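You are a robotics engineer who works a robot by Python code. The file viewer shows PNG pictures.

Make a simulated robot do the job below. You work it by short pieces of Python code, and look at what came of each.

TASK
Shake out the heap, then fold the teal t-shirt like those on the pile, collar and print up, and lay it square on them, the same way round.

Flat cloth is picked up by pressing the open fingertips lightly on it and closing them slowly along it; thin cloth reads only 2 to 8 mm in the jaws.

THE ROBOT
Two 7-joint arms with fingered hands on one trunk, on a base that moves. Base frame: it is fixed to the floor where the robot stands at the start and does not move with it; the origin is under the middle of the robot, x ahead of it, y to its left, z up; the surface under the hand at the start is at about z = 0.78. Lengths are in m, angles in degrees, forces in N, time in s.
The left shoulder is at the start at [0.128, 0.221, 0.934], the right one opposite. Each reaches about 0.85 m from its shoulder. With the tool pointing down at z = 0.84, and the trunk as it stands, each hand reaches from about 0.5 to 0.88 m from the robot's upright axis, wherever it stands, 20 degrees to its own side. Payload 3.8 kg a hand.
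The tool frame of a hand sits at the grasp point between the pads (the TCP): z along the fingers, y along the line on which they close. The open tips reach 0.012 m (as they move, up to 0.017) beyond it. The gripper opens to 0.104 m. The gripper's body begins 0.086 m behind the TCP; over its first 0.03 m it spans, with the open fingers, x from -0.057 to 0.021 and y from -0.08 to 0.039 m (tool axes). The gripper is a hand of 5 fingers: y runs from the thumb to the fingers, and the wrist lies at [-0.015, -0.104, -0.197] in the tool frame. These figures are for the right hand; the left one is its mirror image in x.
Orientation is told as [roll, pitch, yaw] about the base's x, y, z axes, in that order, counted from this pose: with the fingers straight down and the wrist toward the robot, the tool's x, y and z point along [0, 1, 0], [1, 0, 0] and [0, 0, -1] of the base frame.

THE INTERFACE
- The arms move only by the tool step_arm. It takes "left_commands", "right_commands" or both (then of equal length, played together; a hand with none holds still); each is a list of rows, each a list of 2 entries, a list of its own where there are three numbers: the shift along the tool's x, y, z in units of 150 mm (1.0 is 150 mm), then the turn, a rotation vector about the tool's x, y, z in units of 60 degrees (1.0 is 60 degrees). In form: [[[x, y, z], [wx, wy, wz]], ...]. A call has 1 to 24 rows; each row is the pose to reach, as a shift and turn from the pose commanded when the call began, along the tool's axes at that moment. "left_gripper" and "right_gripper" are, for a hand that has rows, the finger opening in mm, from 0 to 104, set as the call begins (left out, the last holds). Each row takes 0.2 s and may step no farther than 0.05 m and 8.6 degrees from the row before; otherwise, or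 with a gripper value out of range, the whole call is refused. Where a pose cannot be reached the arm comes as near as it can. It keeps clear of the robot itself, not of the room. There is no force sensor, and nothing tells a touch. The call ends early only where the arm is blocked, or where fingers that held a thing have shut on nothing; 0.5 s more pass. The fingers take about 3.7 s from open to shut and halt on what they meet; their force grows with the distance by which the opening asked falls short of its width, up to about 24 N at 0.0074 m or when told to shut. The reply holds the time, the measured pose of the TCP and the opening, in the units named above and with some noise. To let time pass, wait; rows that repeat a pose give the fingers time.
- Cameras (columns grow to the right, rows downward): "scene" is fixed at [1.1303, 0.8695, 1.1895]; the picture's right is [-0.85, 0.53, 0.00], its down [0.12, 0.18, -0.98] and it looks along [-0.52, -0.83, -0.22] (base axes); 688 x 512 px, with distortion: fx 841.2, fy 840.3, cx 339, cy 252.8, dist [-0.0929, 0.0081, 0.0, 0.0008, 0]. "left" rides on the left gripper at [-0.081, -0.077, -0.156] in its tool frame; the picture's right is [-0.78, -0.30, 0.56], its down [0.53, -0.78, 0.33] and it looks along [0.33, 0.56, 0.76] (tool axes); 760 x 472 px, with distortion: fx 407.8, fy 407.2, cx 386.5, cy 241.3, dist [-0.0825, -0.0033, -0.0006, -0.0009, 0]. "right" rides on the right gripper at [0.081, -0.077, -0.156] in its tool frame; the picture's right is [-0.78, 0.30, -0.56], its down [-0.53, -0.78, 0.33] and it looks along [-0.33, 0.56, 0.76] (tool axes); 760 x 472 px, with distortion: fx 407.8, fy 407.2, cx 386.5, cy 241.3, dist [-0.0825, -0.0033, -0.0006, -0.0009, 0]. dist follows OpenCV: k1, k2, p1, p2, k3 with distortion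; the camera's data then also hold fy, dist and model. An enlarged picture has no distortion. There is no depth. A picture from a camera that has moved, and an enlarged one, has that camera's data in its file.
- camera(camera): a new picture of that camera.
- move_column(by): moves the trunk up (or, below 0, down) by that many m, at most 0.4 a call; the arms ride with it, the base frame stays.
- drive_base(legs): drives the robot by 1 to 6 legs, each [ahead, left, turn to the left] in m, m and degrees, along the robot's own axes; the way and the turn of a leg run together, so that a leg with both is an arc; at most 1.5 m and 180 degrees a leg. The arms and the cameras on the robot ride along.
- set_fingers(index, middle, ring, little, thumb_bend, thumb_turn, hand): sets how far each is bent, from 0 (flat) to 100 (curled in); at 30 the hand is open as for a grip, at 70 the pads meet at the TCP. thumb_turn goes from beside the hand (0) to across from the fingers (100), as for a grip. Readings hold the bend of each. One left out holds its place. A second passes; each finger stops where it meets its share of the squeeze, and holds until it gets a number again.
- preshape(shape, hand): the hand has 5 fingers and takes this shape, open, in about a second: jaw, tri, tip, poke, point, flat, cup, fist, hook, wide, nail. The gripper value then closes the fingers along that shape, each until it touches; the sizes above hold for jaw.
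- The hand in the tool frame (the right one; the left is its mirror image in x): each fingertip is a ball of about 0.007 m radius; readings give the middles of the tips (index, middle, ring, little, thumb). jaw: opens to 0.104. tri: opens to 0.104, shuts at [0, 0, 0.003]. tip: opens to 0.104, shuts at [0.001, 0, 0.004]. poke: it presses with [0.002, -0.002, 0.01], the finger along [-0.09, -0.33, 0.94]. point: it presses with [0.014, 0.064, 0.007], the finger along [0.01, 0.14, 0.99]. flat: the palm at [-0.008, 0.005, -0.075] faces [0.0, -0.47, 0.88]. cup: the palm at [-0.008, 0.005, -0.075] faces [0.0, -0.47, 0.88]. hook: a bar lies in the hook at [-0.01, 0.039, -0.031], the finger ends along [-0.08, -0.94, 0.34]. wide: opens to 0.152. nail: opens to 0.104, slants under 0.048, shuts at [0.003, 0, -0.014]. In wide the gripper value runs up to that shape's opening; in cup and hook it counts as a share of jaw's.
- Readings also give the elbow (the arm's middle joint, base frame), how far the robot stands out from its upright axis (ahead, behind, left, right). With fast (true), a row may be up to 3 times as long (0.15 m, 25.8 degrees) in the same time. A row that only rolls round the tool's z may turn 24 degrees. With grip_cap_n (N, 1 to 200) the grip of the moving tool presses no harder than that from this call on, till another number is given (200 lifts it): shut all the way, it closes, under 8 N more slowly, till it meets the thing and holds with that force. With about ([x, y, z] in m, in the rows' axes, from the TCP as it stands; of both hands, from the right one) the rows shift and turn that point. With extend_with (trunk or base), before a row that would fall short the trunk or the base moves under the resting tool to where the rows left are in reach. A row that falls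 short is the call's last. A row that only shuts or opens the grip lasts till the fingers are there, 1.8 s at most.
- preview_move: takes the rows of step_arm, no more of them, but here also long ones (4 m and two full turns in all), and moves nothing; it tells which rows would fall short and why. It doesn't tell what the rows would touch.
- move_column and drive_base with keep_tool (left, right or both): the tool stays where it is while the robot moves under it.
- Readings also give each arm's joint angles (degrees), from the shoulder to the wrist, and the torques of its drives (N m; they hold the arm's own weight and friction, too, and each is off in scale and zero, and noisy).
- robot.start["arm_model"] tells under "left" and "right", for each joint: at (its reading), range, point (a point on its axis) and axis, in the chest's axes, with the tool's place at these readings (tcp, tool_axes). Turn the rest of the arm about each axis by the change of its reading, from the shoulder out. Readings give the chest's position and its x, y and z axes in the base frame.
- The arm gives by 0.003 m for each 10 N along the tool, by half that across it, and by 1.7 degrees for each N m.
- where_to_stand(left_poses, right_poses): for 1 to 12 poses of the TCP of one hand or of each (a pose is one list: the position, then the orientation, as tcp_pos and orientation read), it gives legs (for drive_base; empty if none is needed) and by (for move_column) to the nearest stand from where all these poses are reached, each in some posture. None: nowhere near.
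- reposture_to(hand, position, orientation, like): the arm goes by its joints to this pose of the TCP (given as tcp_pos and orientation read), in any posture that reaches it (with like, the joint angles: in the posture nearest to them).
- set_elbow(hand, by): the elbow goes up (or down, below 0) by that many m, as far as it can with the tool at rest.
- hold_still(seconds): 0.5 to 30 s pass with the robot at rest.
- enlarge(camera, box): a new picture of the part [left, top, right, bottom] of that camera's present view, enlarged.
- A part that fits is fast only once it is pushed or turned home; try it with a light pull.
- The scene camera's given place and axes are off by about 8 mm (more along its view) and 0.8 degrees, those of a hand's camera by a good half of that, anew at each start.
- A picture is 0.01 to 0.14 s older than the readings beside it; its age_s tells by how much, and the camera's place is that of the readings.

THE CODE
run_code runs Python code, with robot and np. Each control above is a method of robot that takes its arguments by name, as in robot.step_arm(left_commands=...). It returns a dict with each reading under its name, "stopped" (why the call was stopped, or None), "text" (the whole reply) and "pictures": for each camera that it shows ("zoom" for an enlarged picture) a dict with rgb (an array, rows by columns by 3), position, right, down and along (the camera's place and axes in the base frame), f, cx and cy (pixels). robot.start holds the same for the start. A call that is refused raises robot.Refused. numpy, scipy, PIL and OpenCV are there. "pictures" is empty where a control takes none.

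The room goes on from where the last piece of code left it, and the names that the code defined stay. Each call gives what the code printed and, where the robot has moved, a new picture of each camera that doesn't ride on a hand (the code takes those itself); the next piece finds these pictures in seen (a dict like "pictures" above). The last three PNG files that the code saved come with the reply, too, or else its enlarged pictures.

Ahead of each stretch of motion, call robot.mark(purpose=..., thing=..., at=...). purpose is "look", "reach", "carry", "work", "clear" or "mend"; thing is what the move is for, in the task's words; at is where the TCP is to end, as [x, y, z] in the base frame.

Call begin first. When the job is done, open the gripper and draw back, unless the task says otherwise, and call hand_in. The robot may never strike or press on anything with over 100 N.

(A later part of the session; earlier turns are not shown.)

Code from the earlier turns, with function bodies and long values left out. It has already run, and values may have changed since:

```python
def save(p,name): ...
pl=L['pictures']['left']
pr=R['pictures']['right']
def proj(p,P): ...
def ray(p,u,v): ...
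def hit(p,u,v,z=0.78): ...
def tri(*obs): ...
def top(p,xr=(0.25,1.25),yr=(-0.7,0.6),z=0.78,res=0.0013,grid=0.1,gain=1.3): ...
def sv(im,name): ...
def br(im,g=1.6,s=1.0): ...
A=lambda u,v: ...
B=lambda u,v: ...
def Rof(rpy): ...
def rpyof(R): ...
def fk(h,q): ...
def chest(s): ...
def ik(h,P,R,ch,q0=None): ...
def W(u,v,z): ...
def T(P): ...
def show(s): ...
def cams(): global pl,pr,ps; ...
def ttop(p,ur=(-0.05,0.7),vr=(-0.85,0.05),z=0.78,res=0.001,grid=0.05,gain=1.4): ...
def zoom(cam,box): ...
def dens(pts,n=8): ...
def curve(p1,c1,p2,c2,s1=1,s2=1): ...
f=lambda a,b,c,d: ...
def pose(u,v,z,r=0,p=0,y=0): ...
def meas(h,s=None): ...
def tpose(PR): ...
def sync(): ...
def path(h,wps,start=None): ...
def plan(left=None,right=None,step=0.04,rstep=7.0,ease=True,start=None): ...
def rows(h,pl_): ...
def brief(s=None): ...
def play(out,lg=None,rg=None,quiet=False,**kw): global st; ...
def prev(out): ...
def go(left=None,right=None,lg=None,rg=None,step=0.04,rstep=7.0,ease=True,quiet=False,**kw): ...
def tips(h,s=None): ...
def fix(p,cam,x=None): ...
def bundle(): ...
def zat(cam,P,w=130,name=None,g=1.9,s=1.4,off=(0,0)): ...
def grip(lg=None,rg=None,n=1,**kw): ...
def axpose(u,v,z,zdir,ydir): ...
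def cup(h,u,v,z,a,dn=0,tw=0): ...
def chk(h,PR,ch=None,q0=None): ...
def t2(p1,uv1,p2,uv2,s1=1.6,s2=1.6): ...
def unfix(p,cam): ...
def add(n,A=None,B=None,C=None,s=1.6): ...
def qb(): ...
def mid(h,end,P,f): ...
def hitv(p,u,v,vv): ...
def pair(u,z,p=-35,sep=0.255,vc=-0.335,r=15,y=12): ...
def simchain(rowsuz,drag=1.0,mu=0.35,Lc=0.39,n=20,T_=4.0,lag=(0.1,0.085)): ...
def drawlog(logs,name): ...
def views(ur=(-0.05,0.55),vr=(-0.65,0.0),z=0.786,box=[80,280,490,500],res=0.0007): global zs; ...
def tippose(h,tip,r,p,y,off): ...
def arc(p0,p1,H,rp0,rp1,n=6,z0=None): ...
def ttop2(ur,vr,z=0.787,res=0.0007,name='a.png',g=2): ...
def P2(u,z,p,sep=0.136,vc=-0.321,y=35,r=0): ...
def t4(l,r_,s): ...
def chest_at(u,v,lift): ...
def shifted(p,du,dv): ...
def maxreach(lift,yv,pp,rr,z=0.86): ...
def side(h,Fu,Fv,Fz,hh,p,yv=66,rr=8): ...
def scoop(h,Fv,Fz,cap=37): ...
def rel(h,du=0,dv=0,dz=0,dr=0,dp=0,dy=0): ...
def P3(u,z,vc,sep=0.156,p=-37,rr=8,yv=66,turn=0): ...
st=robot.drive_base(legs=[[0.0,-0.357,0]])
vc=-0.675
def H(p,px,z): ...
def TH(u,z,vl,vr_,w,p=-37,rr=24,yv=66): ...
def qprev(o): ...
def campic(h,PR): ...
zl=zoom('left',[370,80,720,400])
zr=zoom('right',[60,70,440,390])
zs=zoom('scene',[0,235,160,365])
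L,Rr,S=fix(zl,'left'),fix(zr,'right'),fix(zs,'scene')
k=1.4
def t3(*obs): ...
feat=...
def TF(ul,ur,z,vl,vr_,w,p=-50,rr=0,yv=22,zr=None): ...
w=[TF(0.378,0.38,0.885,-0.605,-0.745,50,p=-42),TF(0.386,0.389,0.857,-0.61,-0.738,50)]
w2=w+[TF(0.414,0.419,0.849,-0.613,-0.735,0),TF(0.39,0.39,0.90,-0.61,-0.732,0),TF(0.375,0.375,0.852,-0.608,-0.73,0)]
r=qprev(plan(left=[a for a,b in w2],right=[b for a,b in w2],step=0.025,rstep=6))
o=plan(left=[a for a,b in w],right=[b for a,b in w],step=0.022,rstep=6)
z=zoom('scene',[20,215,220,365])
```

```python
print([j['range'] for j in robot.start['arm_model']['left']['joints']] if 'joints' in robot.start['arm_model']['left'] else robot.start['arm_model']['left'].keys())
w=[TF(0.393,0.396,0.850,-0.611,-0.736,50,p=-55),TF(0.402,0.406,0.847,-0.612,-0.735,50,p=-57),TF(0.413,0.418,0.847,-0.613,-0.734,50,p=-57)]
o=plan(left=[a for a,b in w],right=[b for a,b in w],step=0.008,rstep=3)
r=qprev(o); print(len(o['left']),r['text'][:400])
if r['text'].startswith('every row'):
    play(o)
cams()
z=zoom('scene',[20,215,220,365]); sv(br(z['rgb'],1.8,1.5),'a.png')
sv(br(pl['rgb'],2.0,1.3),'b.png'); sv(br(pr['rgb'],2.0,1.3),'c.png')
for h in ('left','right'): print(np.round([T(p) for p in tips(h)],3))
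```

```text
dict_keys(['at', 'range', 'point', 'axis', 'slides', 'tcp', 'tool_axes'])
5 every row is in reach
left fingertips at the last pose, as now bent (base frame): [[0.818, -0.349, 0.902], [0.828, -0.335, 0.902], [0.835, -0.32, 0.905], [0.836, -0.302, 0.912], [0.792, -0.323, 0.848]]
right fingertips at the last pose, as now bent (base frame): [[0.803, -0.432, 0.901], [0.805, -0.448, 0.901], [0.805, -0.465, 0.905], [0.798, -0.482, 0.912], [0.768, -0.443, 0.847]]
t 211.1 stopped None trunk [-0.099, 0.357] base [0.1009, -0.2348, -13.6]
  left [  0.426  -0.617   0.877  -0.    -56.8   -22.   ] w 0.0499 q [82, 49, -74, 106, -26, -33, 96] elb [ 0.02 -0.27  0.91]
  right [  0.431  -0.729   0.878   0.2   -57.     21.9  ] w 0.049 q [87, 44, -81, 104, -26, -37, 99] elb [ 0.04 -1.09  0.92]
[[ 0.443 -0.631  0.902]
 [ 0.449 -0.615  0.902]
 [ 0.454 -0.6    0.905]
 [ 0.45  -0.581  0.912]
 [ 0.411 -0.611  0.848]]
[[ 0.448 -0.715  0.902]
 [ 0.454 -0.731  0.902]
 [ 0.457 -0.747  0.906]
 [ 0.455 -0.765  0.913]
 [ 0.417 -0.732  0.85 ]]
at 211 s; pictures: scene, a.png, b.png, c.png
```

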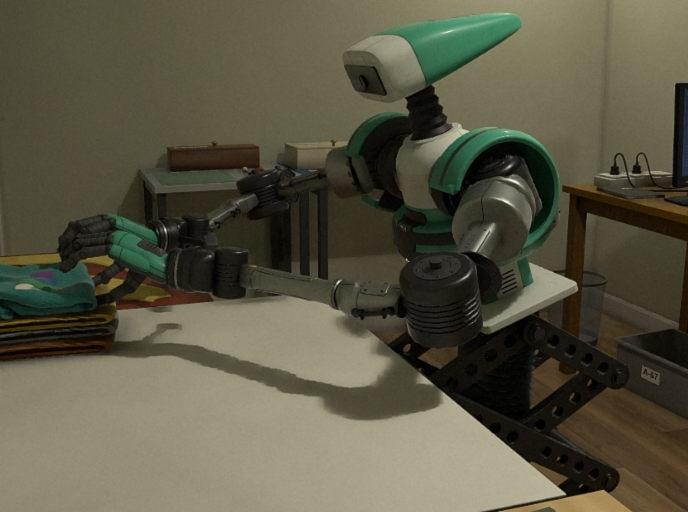

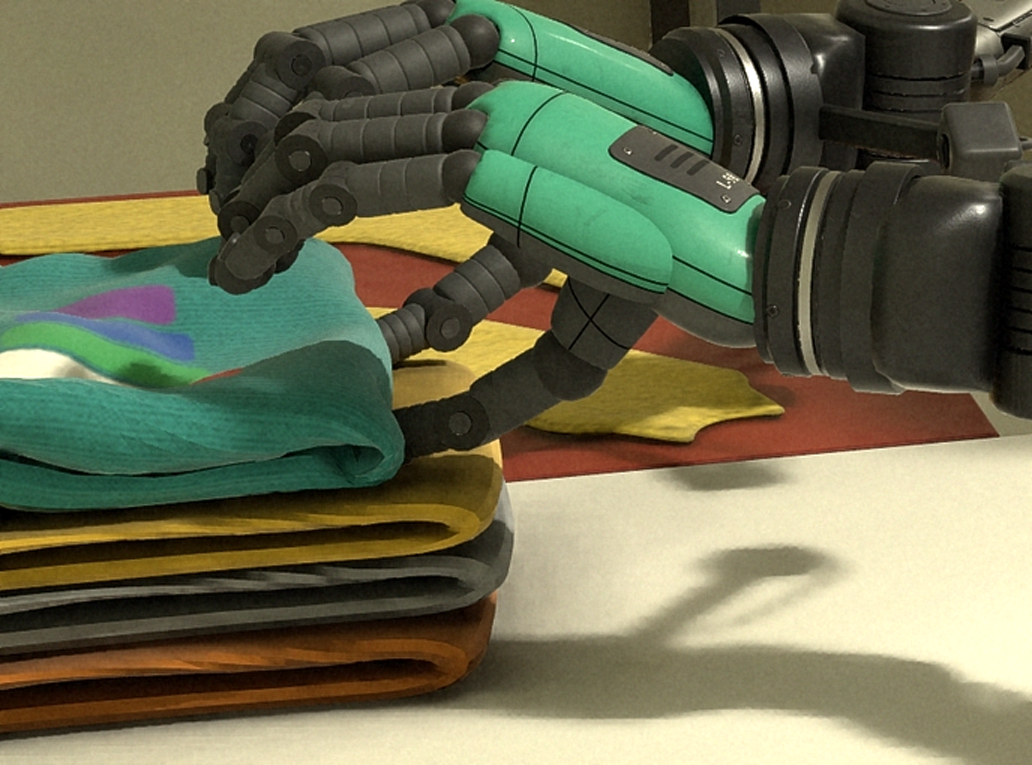

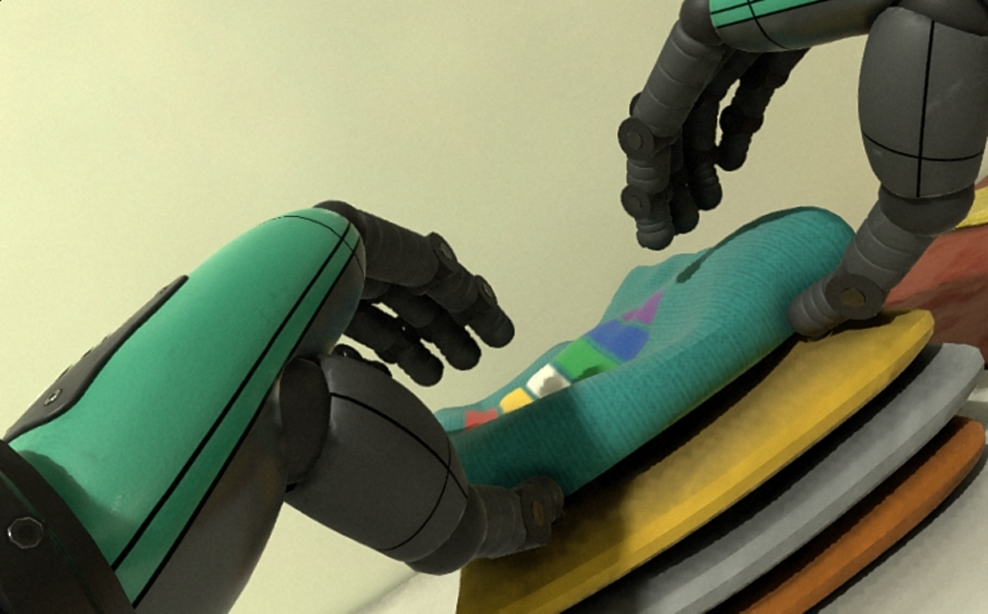

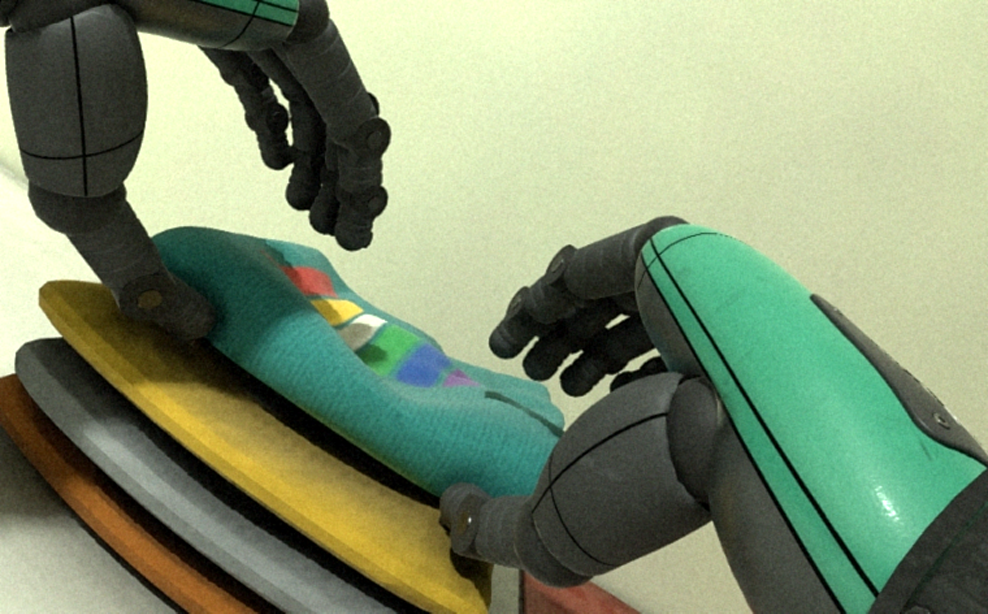

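```python
N=10
o={'left':[],'right':[]}
for i in range(1,N+1):
    f=min(1,i/9)
    a,b=TF(0.413+0.014*f,0.418+0.015*f,0.847+0.002*f,-0.613-0.002*f,-0.734+0.002*f,50*(1-f),p=-57)
    o['left'].append(a); o['right'].append(b)
o['left']+= [o['left'][-1]]; o['right']+=[o['right'][-1]]
r=qprev(o); print(r['text'][:30])
play(o,lg=0,rg=0)
cams()
z=zoom('scene',[20,215,220,365]); sv(br(z['rgb'],1.8,1.5),'a.png')
sv(br(pl['rgb'],2.0,1.3),'b.png'); sv(br(pr['rgb'],2.0,1.3),'c.png')
for h in ('left','right'): print(np.round([T(p) for p in tips(h)],3))
print(st['text'][:600])
```

```text
every row is in reach
left fin
t 213.9 stopped None trunk [-0.099, 0.357] base [0.1009, -0.2348, -13.6]
  left [  0.427  -0.615   0.859   0.1   -57.    -22.1  ] w 0.0 q [79, 49, -74, 105, -31, -32, 100] elb [ 0.01 -0.27  0.9 ]
  right [  0.433  -0.731   0.861  -0.1   -57.4    22.1  ] w 0.0 q [85, 43, -81, 102, -31, -37, 102] elb [ 0.04 -1.09  0.91]
[[ 0.432 -0.624  0.861]
 [ 0.439 -0.604  0.858]
 [ 0.437 -0.589  0.859]
 [ 0.434 -0.573  0.867]
 [ 0.424 -0.615  0.848]]
[[ 0.437 -0.723  0.863]
 [ 0.445 -0.742  0.863]
 [ 0.444 -0.756  0.863]
 [ 0.44  -0.775  0.87 ]
 [ 0.429 -0.733  0.85 ]]
time_s: 213.9
left_tcp_pos: [0.8054, -0.3291, 0.8593]
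left_orientation: [0.1, -57.0, -35.7]
left_width: 0.0
left_shape: jaw
left_bend: [67.0, 70.0, 72.0, 72.0, 70.0, 100.0]
left_fingertips: [[-0.0068, 0.0056, 0.0055], [0.0147, 0.0028, 0.0061], [0.028, -0.0001, -0.0002], [0.0413, 0.0019, -0.0116], [-0.001, -0.0114, 0.0041]]
left_joint angles: [79.0, 48.6, -74.0, 104.8, -30.8, -32.4, 99.6]
left_joint torques: [12.18, 3.63, 7.2, 0.7, -0.39, -0.17, -0.05]
left_elbow: [0.483, 0.1051, 0.8999]
right_tcp_pos: [0.7835, -0.4436, 0.8612]
right_orientation: [-0.1, -57.4, 8.5]
right_width: 0.0
right_shape:
at 214 s; pictures: scene, a.png, b.png, c.png
```

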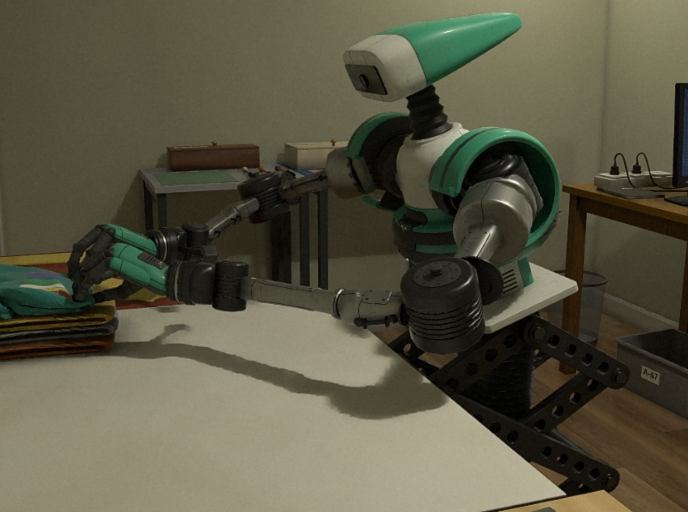

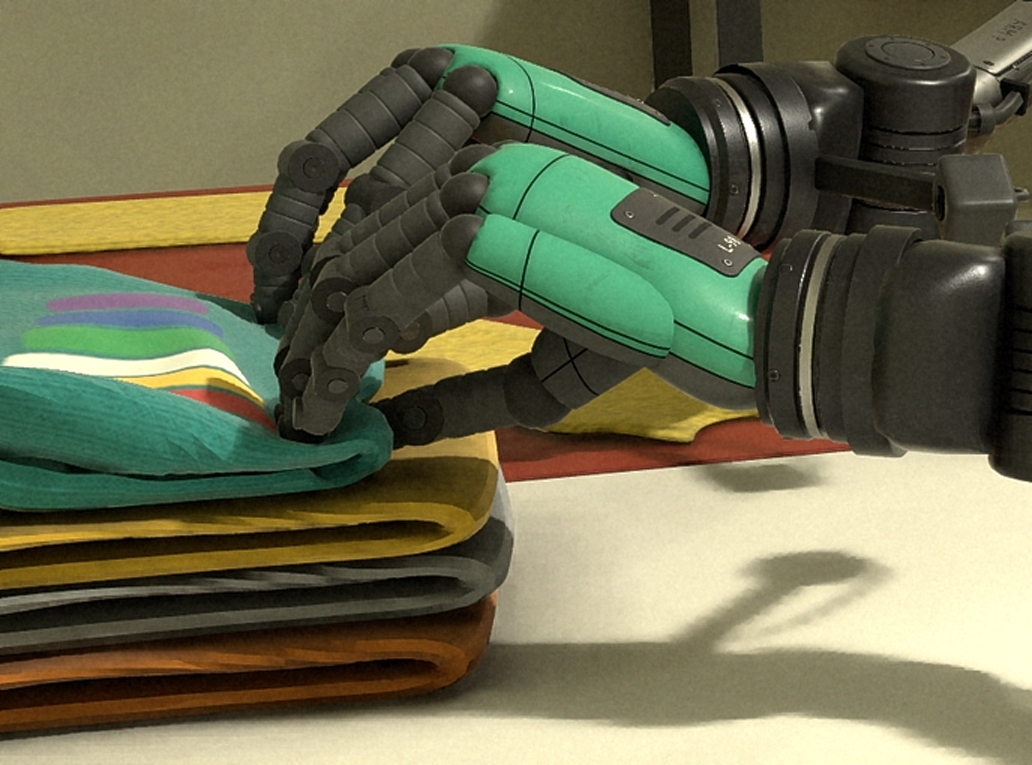

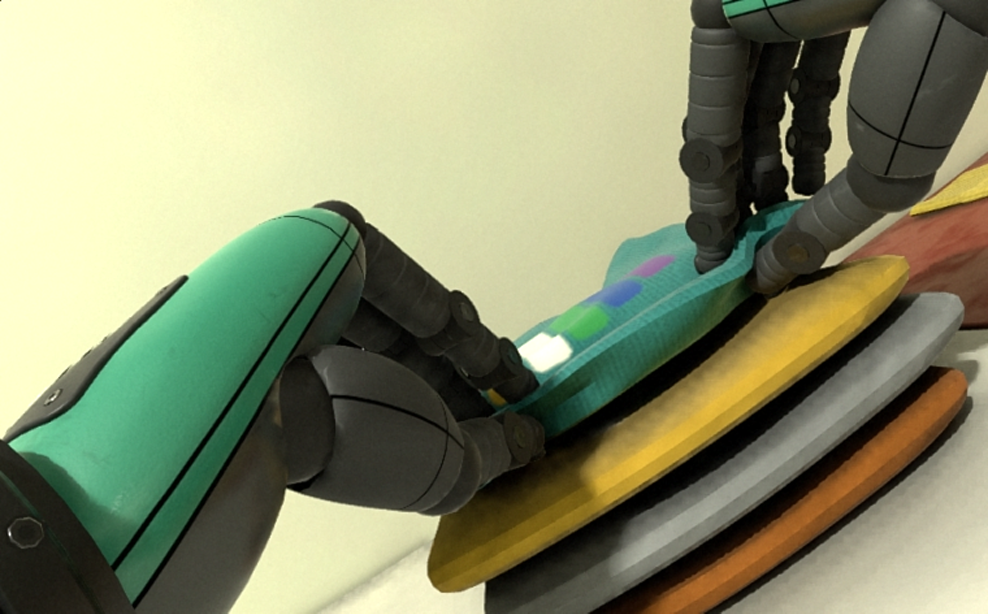

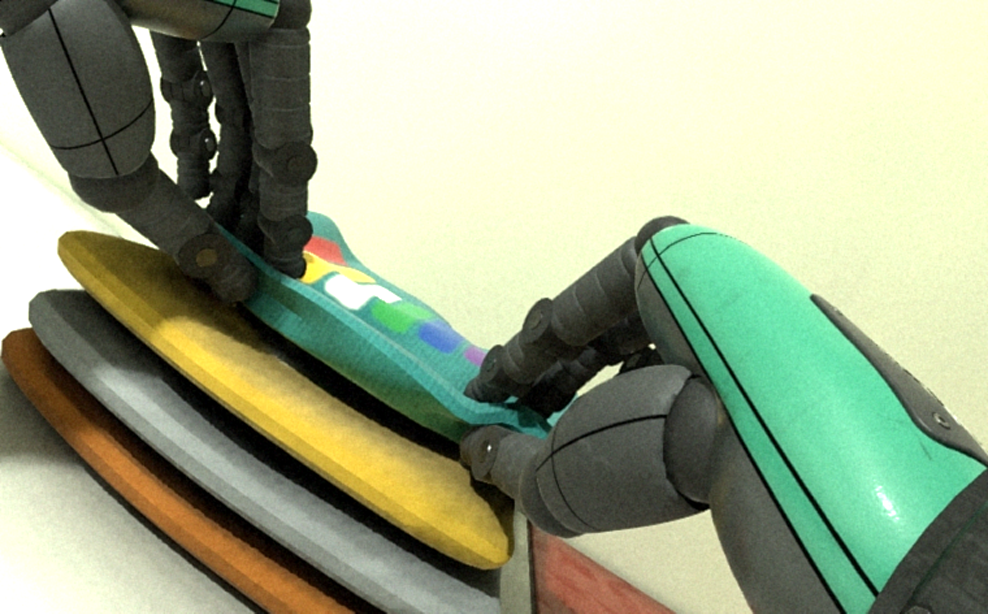

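```python
w=[TF(0.424,0.428,0.866,-0.614,-0.731,0,p=-56),TF(0.412,0.412,0.900,-0.611,-0.728,0,p=-52)]
o=plan(left=[a for a,b in w],right=[b for a,b in w],step=0.011,rstep=3)
r=qprev(o); print(len(o['left']),r['text'][:30])
robot.mark(purpose='carry',thing='folded teal t-shirt',at=[float(x) for x in W(0.39,vc,0.862)])
play(o)
cams()
z=zoom('scene',[0,205,200,355]); sv(br(z['rgb'],1.8,1.5),'a.png')
sv(br(pl['rgb'],2.0,1.3),'b.png'); sv(br(pr['rgb'],2.0,1.3),'c.png')
```

```text
6 every row is in reach
left fin
t 216.5 stopped None trunk [-0.099, 0.357] base [0.1009, -0.2348, -13.6]
  left [  0.414  -0.611   0.909  -0.2   -51.9   -21.8  ] w 0.0 q [91, 53, -78, 111, -7, -35, 86] elb [ 0.01 -0.25  0.94]
  right [  0.414  -0.727   0.909   0.    -52.1    22.   ] w 0.0 q [96, 46, -84, 110, -8, -41, 89] elb [ 0.04 -1.1   0.95]
at 217 s; pictures: scene, a.png, b.png, c.png
```

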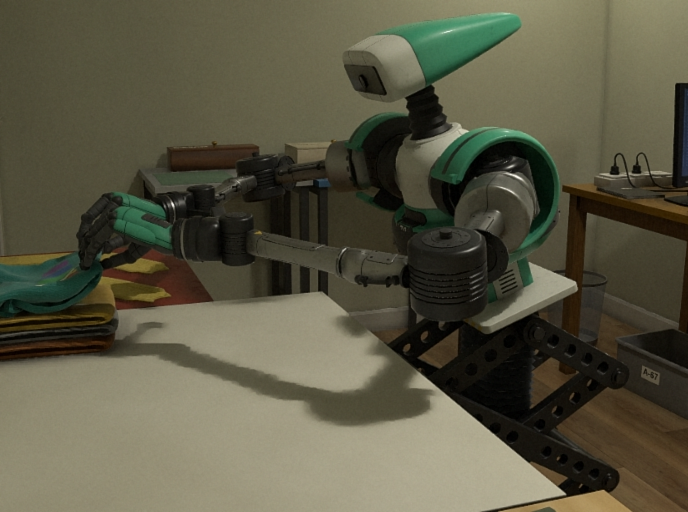

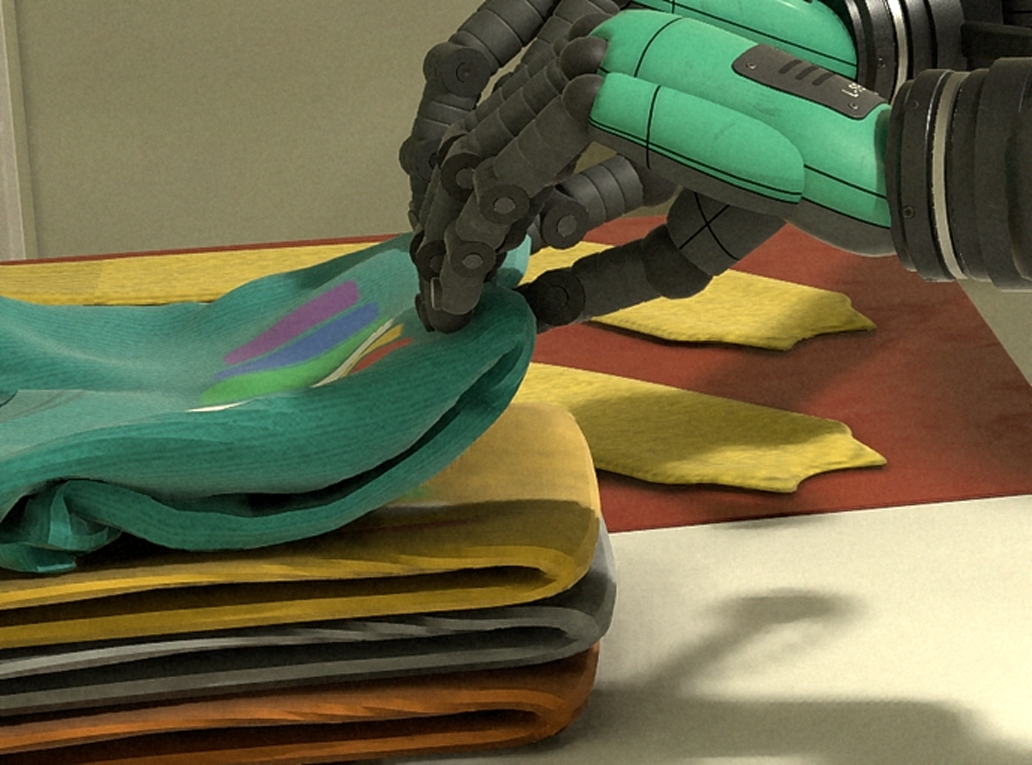

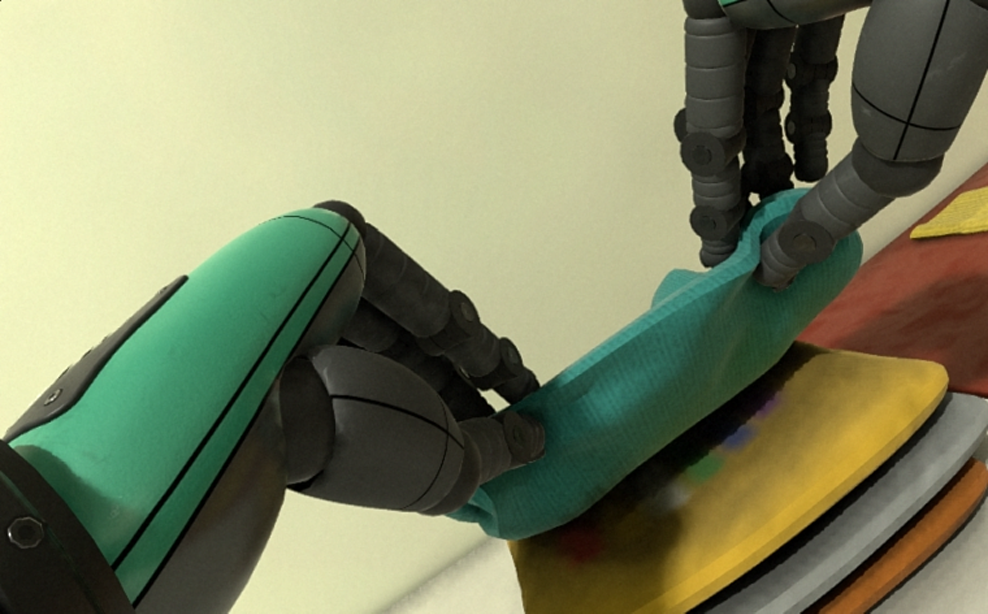

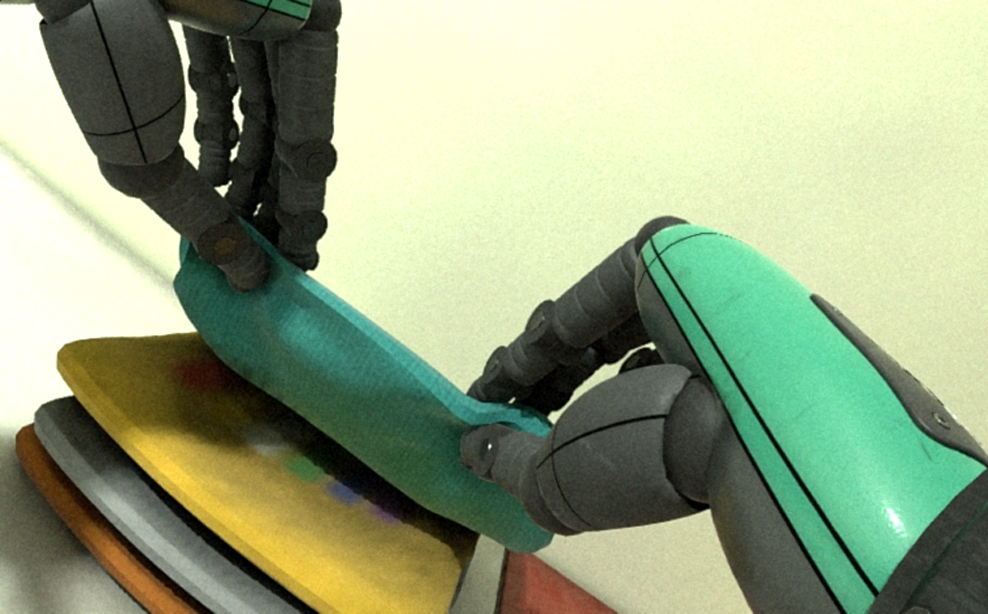

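```python
vl,vr_=-0.611,-0.728
def F(u,z,p,dv=0,yv=22): return TF(u,u,z,vl+dv,vr_+dv,0,p=p,yv=yv)
up=[F(0.432,0.95,-48),F(0.475,1.003,-43),F(0.52,1.043,-38),F(0.545,1.06,-36)]
dn=[F(0.585,1.055,-40),F(0.592,1.04,-42),F(0.555,1.018,-44),F(0.495,0.983,-47),F(0.44,0.93,-50),F(0.402,0.878,-54),F(0.389,0.852,-56)]
o=plan(left=[a for a,b in up+dn],right=[b for a,b in up+dn],step=0.03,rstep=5)
r=qprev(o); print(len(o['left']),r['text'][:600])
for h,x in zip(('left','right'),up[-1]):
    q=campic(h,x); print(h,np.round(proj(q,np.array([W(0.56,v,0.85) for v in (-0.58,-0.67,-0.77)]))).tolist())
```

```text
19 every row is in reach
left fingertips at the last pose, as now bent (base frame): [[0.773, -0.327, 0.863], [0.784, -0.309, 0.86], [0.787, -0.294, 0.861], [0.788, -0.277, 0.869], [0.768, -0.316, 0.849]]
right fingertips at the last pose, as now bent (base frame): [[0.75, -0.423, 0.864], [0.753, -0.439, 0.862], [0.748, -0.457, 0.862], [0.74, -0.474, 0.87], [0.74, -0.429, 0.851]]
left [[544.0, 546.0], [640.0, 459.0], [737.0, 361.0]]
right [[41.0, 375.0], [130.0, 463.0], [238.0, 559.0]]
at 217 s; pictures: scene
```

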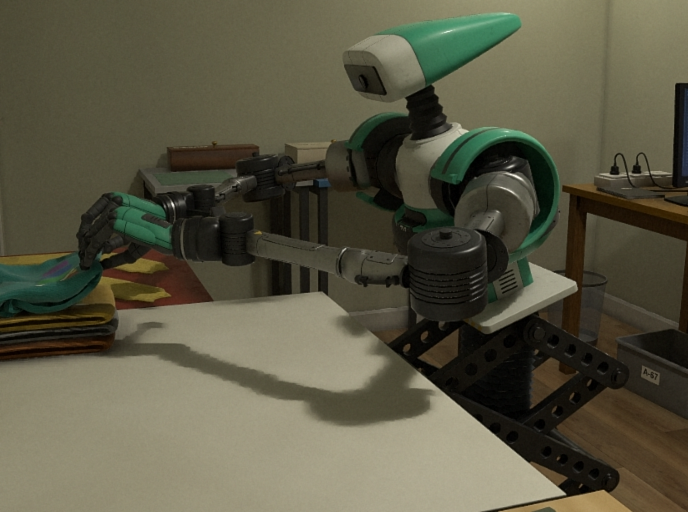

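```python
up=[F(0.432,0.95,-46),F(0.478,1.005,-38)]
o=plan(left=[a for a,b in up],right=[b for a,b in up],step=0.02,rstep=4)
robot.mark(purpose='mend',thing='rolled-under hem of the teal t-shirt',at=[float(x) for x in W(0.55,vc,1.06)])
play(o)
cams()
z=zoom('scene',[0,150,260,350]); sv(br(z['rgb'],1.8,1.5),'a.png')
sv(br(pl['rgb'],2.0,1.3),'b.png'); sv(br(pr['rgb'],2.0,1.3),'c.png')
```

```text
t 218.6 stopped None trunk [-0.099, 0.357] base [0.1009, -0.2348, -13.6]
  left [  0.482  -0.611   1.014   0.    -38.2   -22.1  ] w 0.0 q [123, 40, -92, 87, 52, -33, 50] elb [ 0.06 -0.3   1.06]
  right [  0.481  -0.726   1.014  -0.1   -38.1    21.9  ] w 0.0 q [124, 34, -93, 85, 48, -36, 56] elb [ 0.07 -1.05  1.06]
at 219 s; pictures: scene, a.png, b.png, c.png
```

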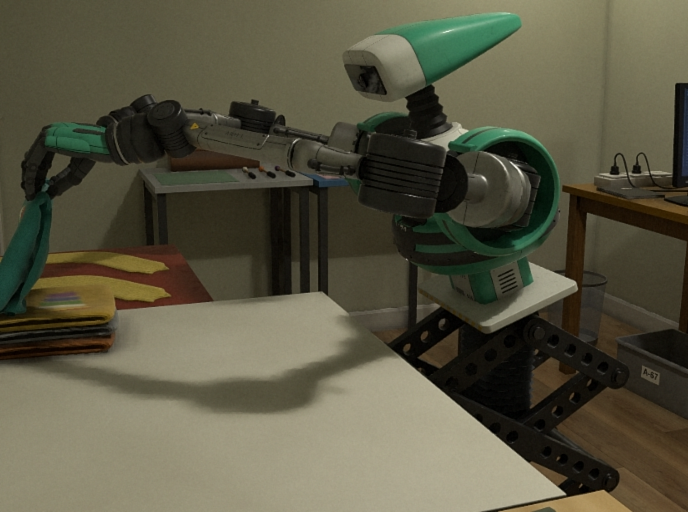

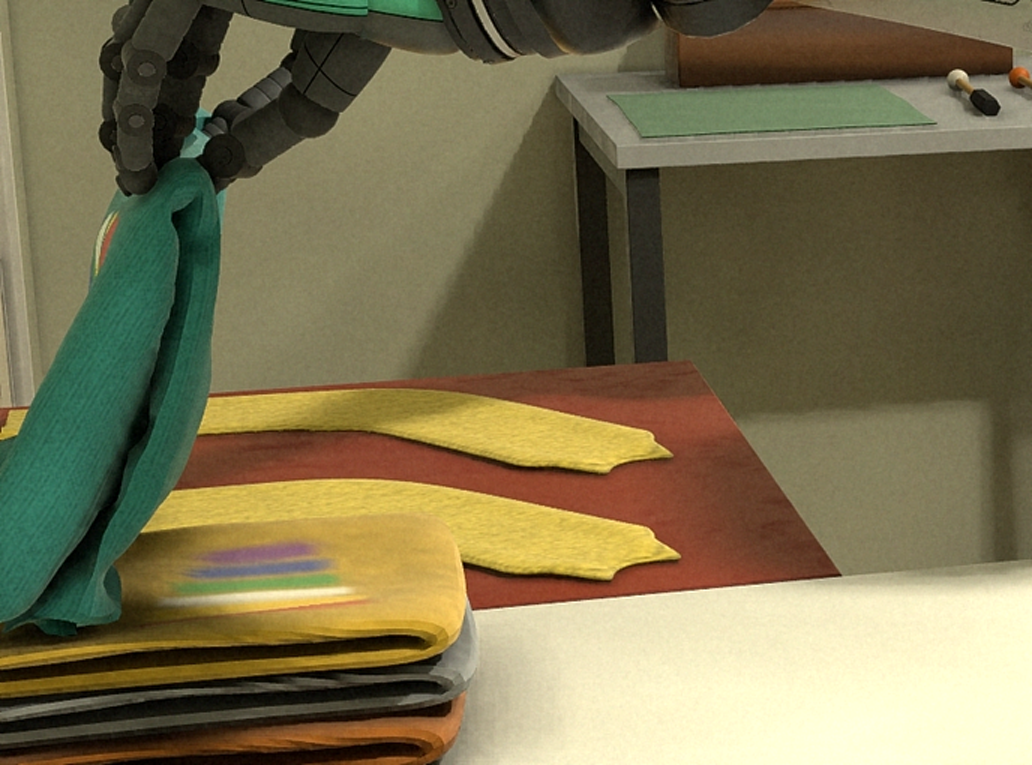

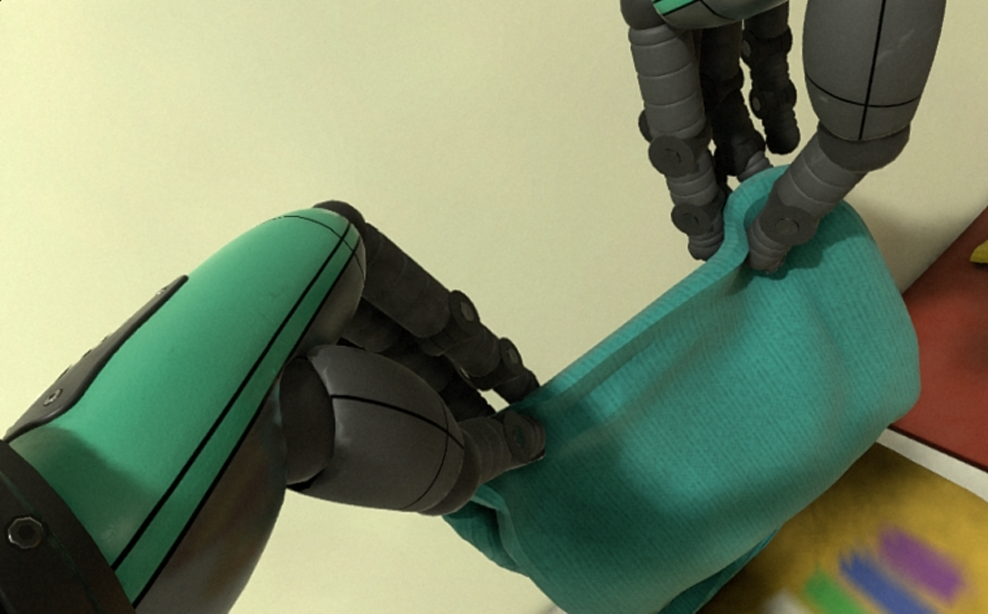

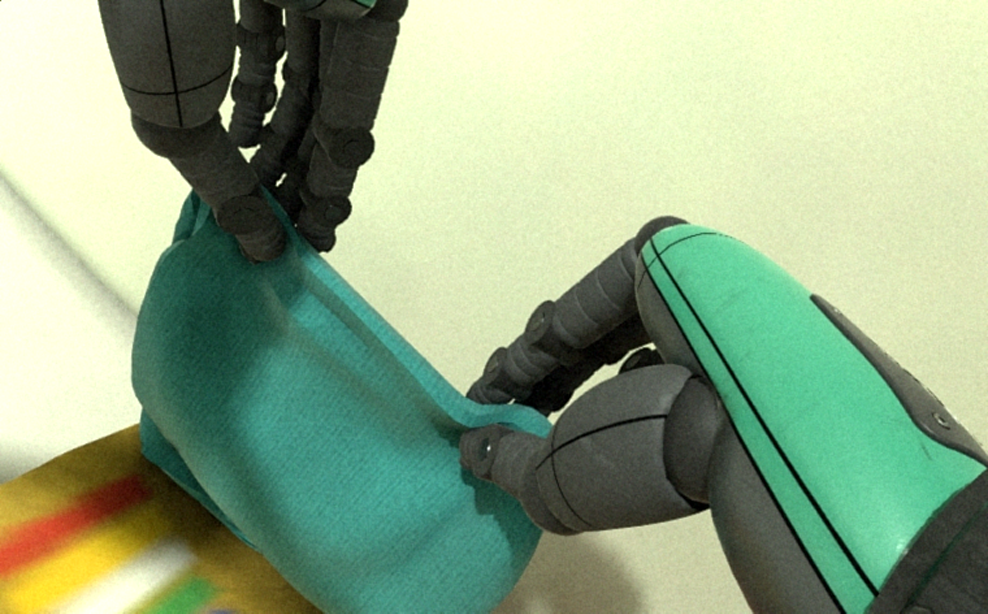

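```python
up=[F(0.497,1.035,-33),F(0.512,1.055,-30)]
o=plan(left=[a for a,b in up],right=[b for a,b in up],step=0.018,rstep=4)
r=qprev(o); print(len(o['left']),r['text'][:30])
play(o)
cams()
z=zoom('scene',[0,150,260,350]); sv(br(z['rgb'],1.8,1.5),'a.png')
sv(br(pl['rgb'],2.0,1.3),'b.png'); sv(br(pr['rgb'],2.0,1.3),'c.png')
```

```text
4 every row is in reach
left fin
t 222.9 stopped None trunk [-0.099, 0.357] base [0.1009, -0.2348, -13.6]
  left [  0.517  -0.612   1.062  -0.4   -30.    -21.9  ] w 0.0 q [128, 28, -90, 63, 80, -41, 23] elb [ 0.08 -0.36  1.09]
  right [  0.516  -0.726   1.062  -0.1   -30.1    22.2  ] w 0.0 q [128, 22, -91, 61, 77, -41, 27] elb [ 0.09 -0.99  1.09]
at 223 s; pictures: scene, a.png, b.png, c.png
```

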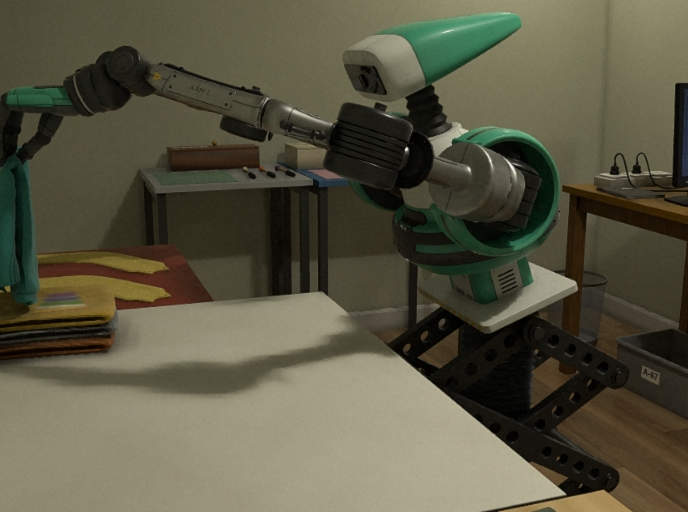

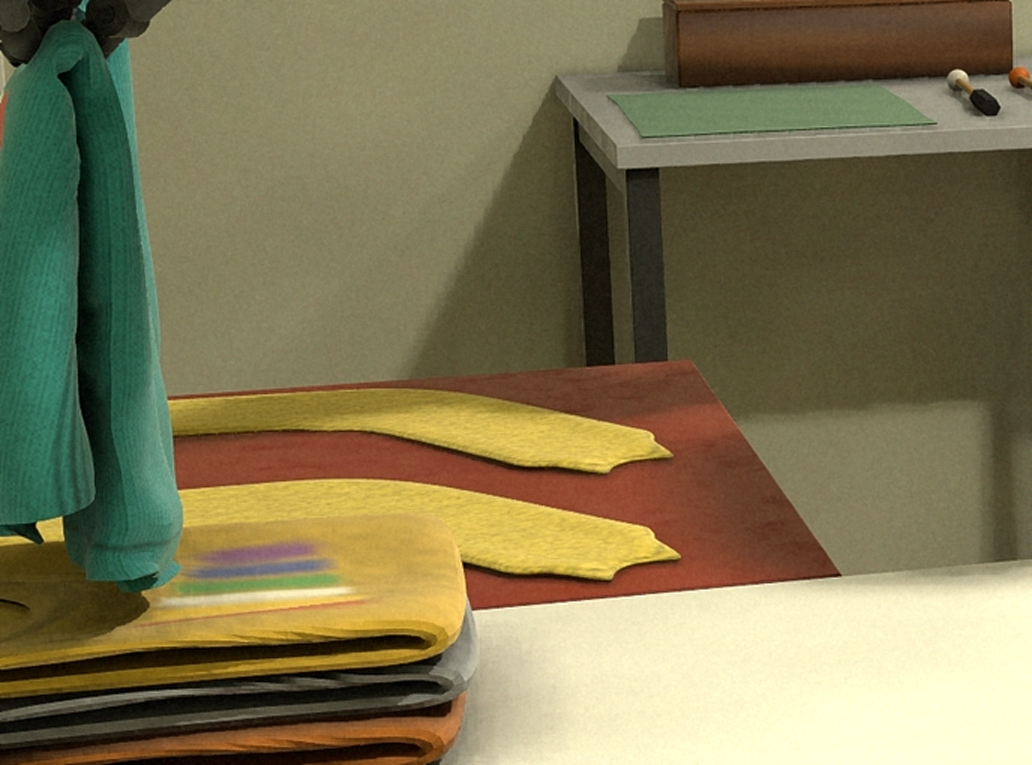

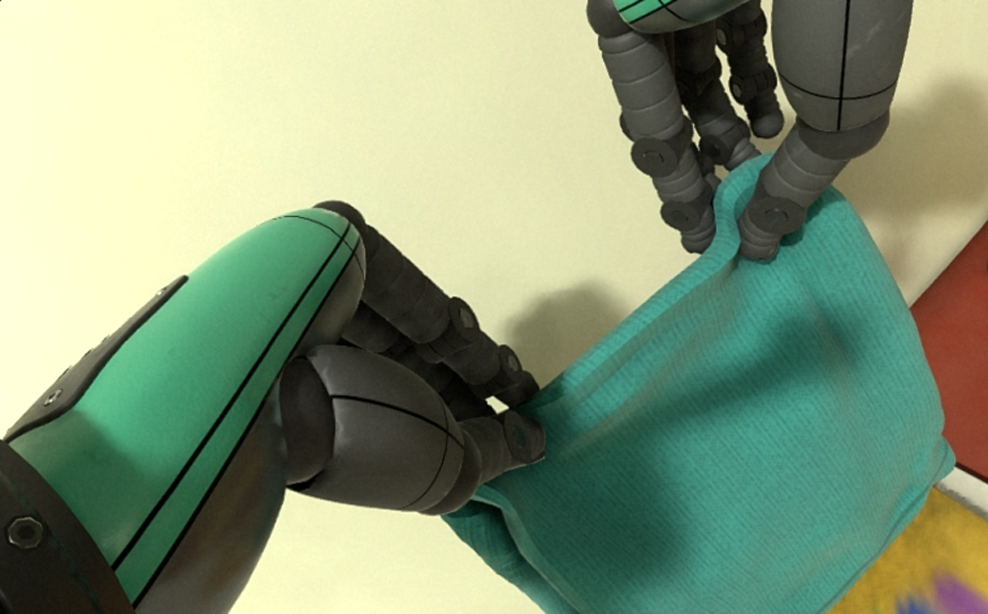

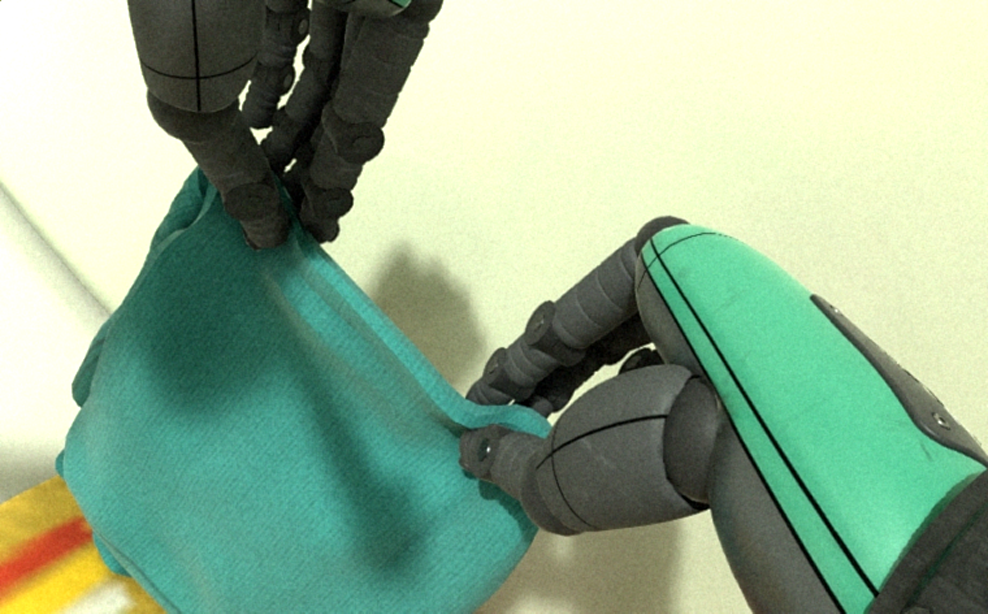

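```python
z=zoom('scene',[0,255,90,325]); sv(br(z['rgb'],2.0,1.4),'a.png'); Z=fix(z,'scene')
for n,px,vv in [('hem L',(330,470),-0.585)]:
    pass
z2=zoom('scene',[0,130,240,330]); sv(br(z2['rgb'],2.0,1.4),'b.png')
zs_=fix(zoom('scene',[0,150,260,350]),'scene')
for n,px,vv in [('hem L',(135,590),-0.59),('hem L2',(178,570),-0.60),('shoulder L',(70,512),-0.585),('collar tip',(40,543),-0.63),('fold L',(75,22),-0.585)]:
    print(n,np.round(hitv(zs_,px[0]/1.5,px[1]/1.5,vv),3))
```

```text
hem L [ 0.512 -0.59   0.862]
hem L2 [ 0.496 -0.6    0.865]
shoulder L [ 0.532 -0.585  0.895]
collar tip [ 0.546 -0.63   0.872]
fold L [ 0.517 -0.585  1.077]
at 225 s; pictures: a.png, b.png
```

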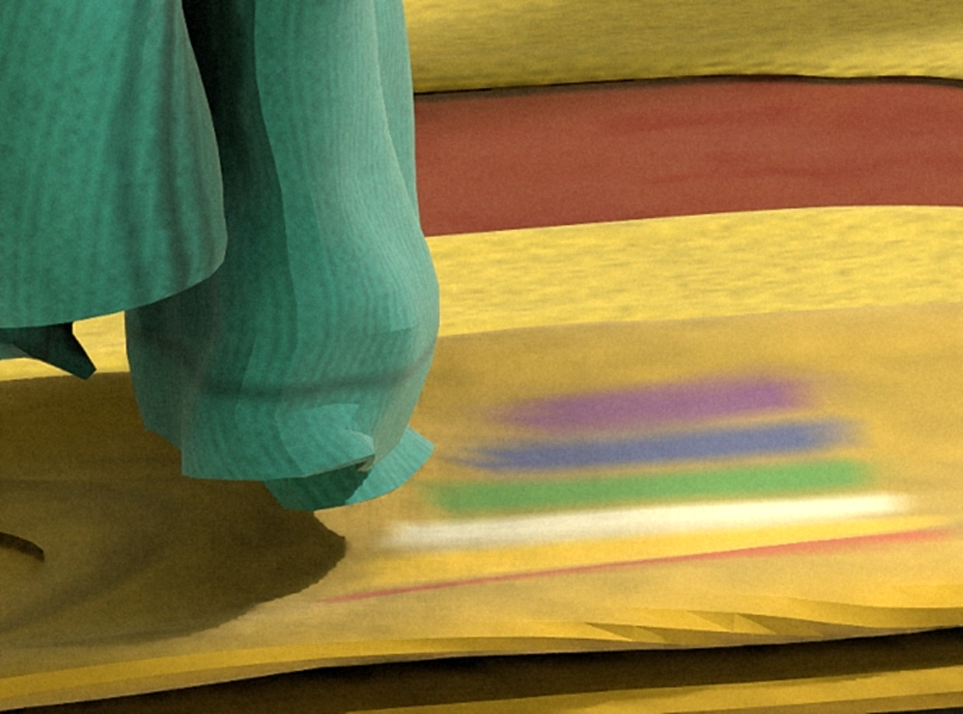

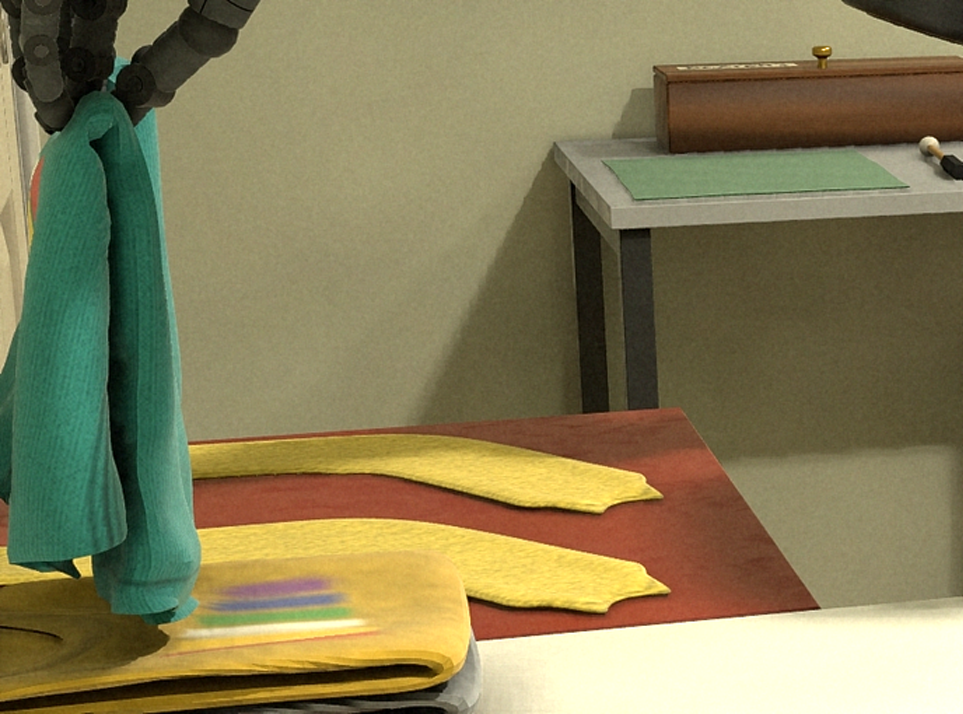

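```python
dn=[F(0.555,1.057,-37),F(0.592,1.053,-43),F(0.601,1.044,-44),F(0.592,1.035,-44),F(0.568,1.031,-41),F(0.543,1.023,-37),F(0.512,1.005,-33,0.001)]
o=plan(left=[a for a,b in dn],right=[b for a,b in dn],step=0.014,rstep=3)
r=qprev(o); print(len(o['left']),r['text'][:400])
if r['text'].startswith('every row'):
    robot.mark(purpose='carry',thing='folded teal t-shirt',at=[float(x) for x in W(0.39,vc,0.862)])
    play(o)
cams()
z=zoom('scene',[0,150,260,350]); sv(br(z['rgb'],1.8,1.5),'a.png')
sv(br(pl['rgb'],2.0,1.3),'b.png'); sv(br(pr['rgb'],2.0,1.3),'c.png')
```

```text
14 every row is in reach
left fingertips at the last pose, as now bent (base frame): [[0.894, -0.355, 1.011], [0.906, -0.338, 1.009], [0.909, -0.323, 1.012], [0.913, -0.309, 1.024], [0.887, -0.343, 1.003]]
right fingertips at the last pose, as now bent (base frame): [[0.873, -0.45, 1.012], [0.876, -0.467, 1.012], [0.87, -0.485, 1.013], [0.867, -0.501, 1.025], [0.859, -0.457, 1.004]]
t 227.9 stopped None trunk [-0.099, 0.357] base [0.1009, -0.2348, -13.6]
  left [  0.516  -0.611   1.013  -0.2   -33.3   -21.8  ] w 0.0 q [124, 33, -94, 73, 68, -34, 35] elb [ 0.07 -0.34  1.07]
  right [  0.516  -0.725   1.013   0.1   -33.1    21.6  ] w 0.0 q [125, 26, -94, 70, 64, -35, 41] elb [ 0.09 -1.02  1.07]
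at 228 s; pictures: scene, a.png, b.png, c.png
```

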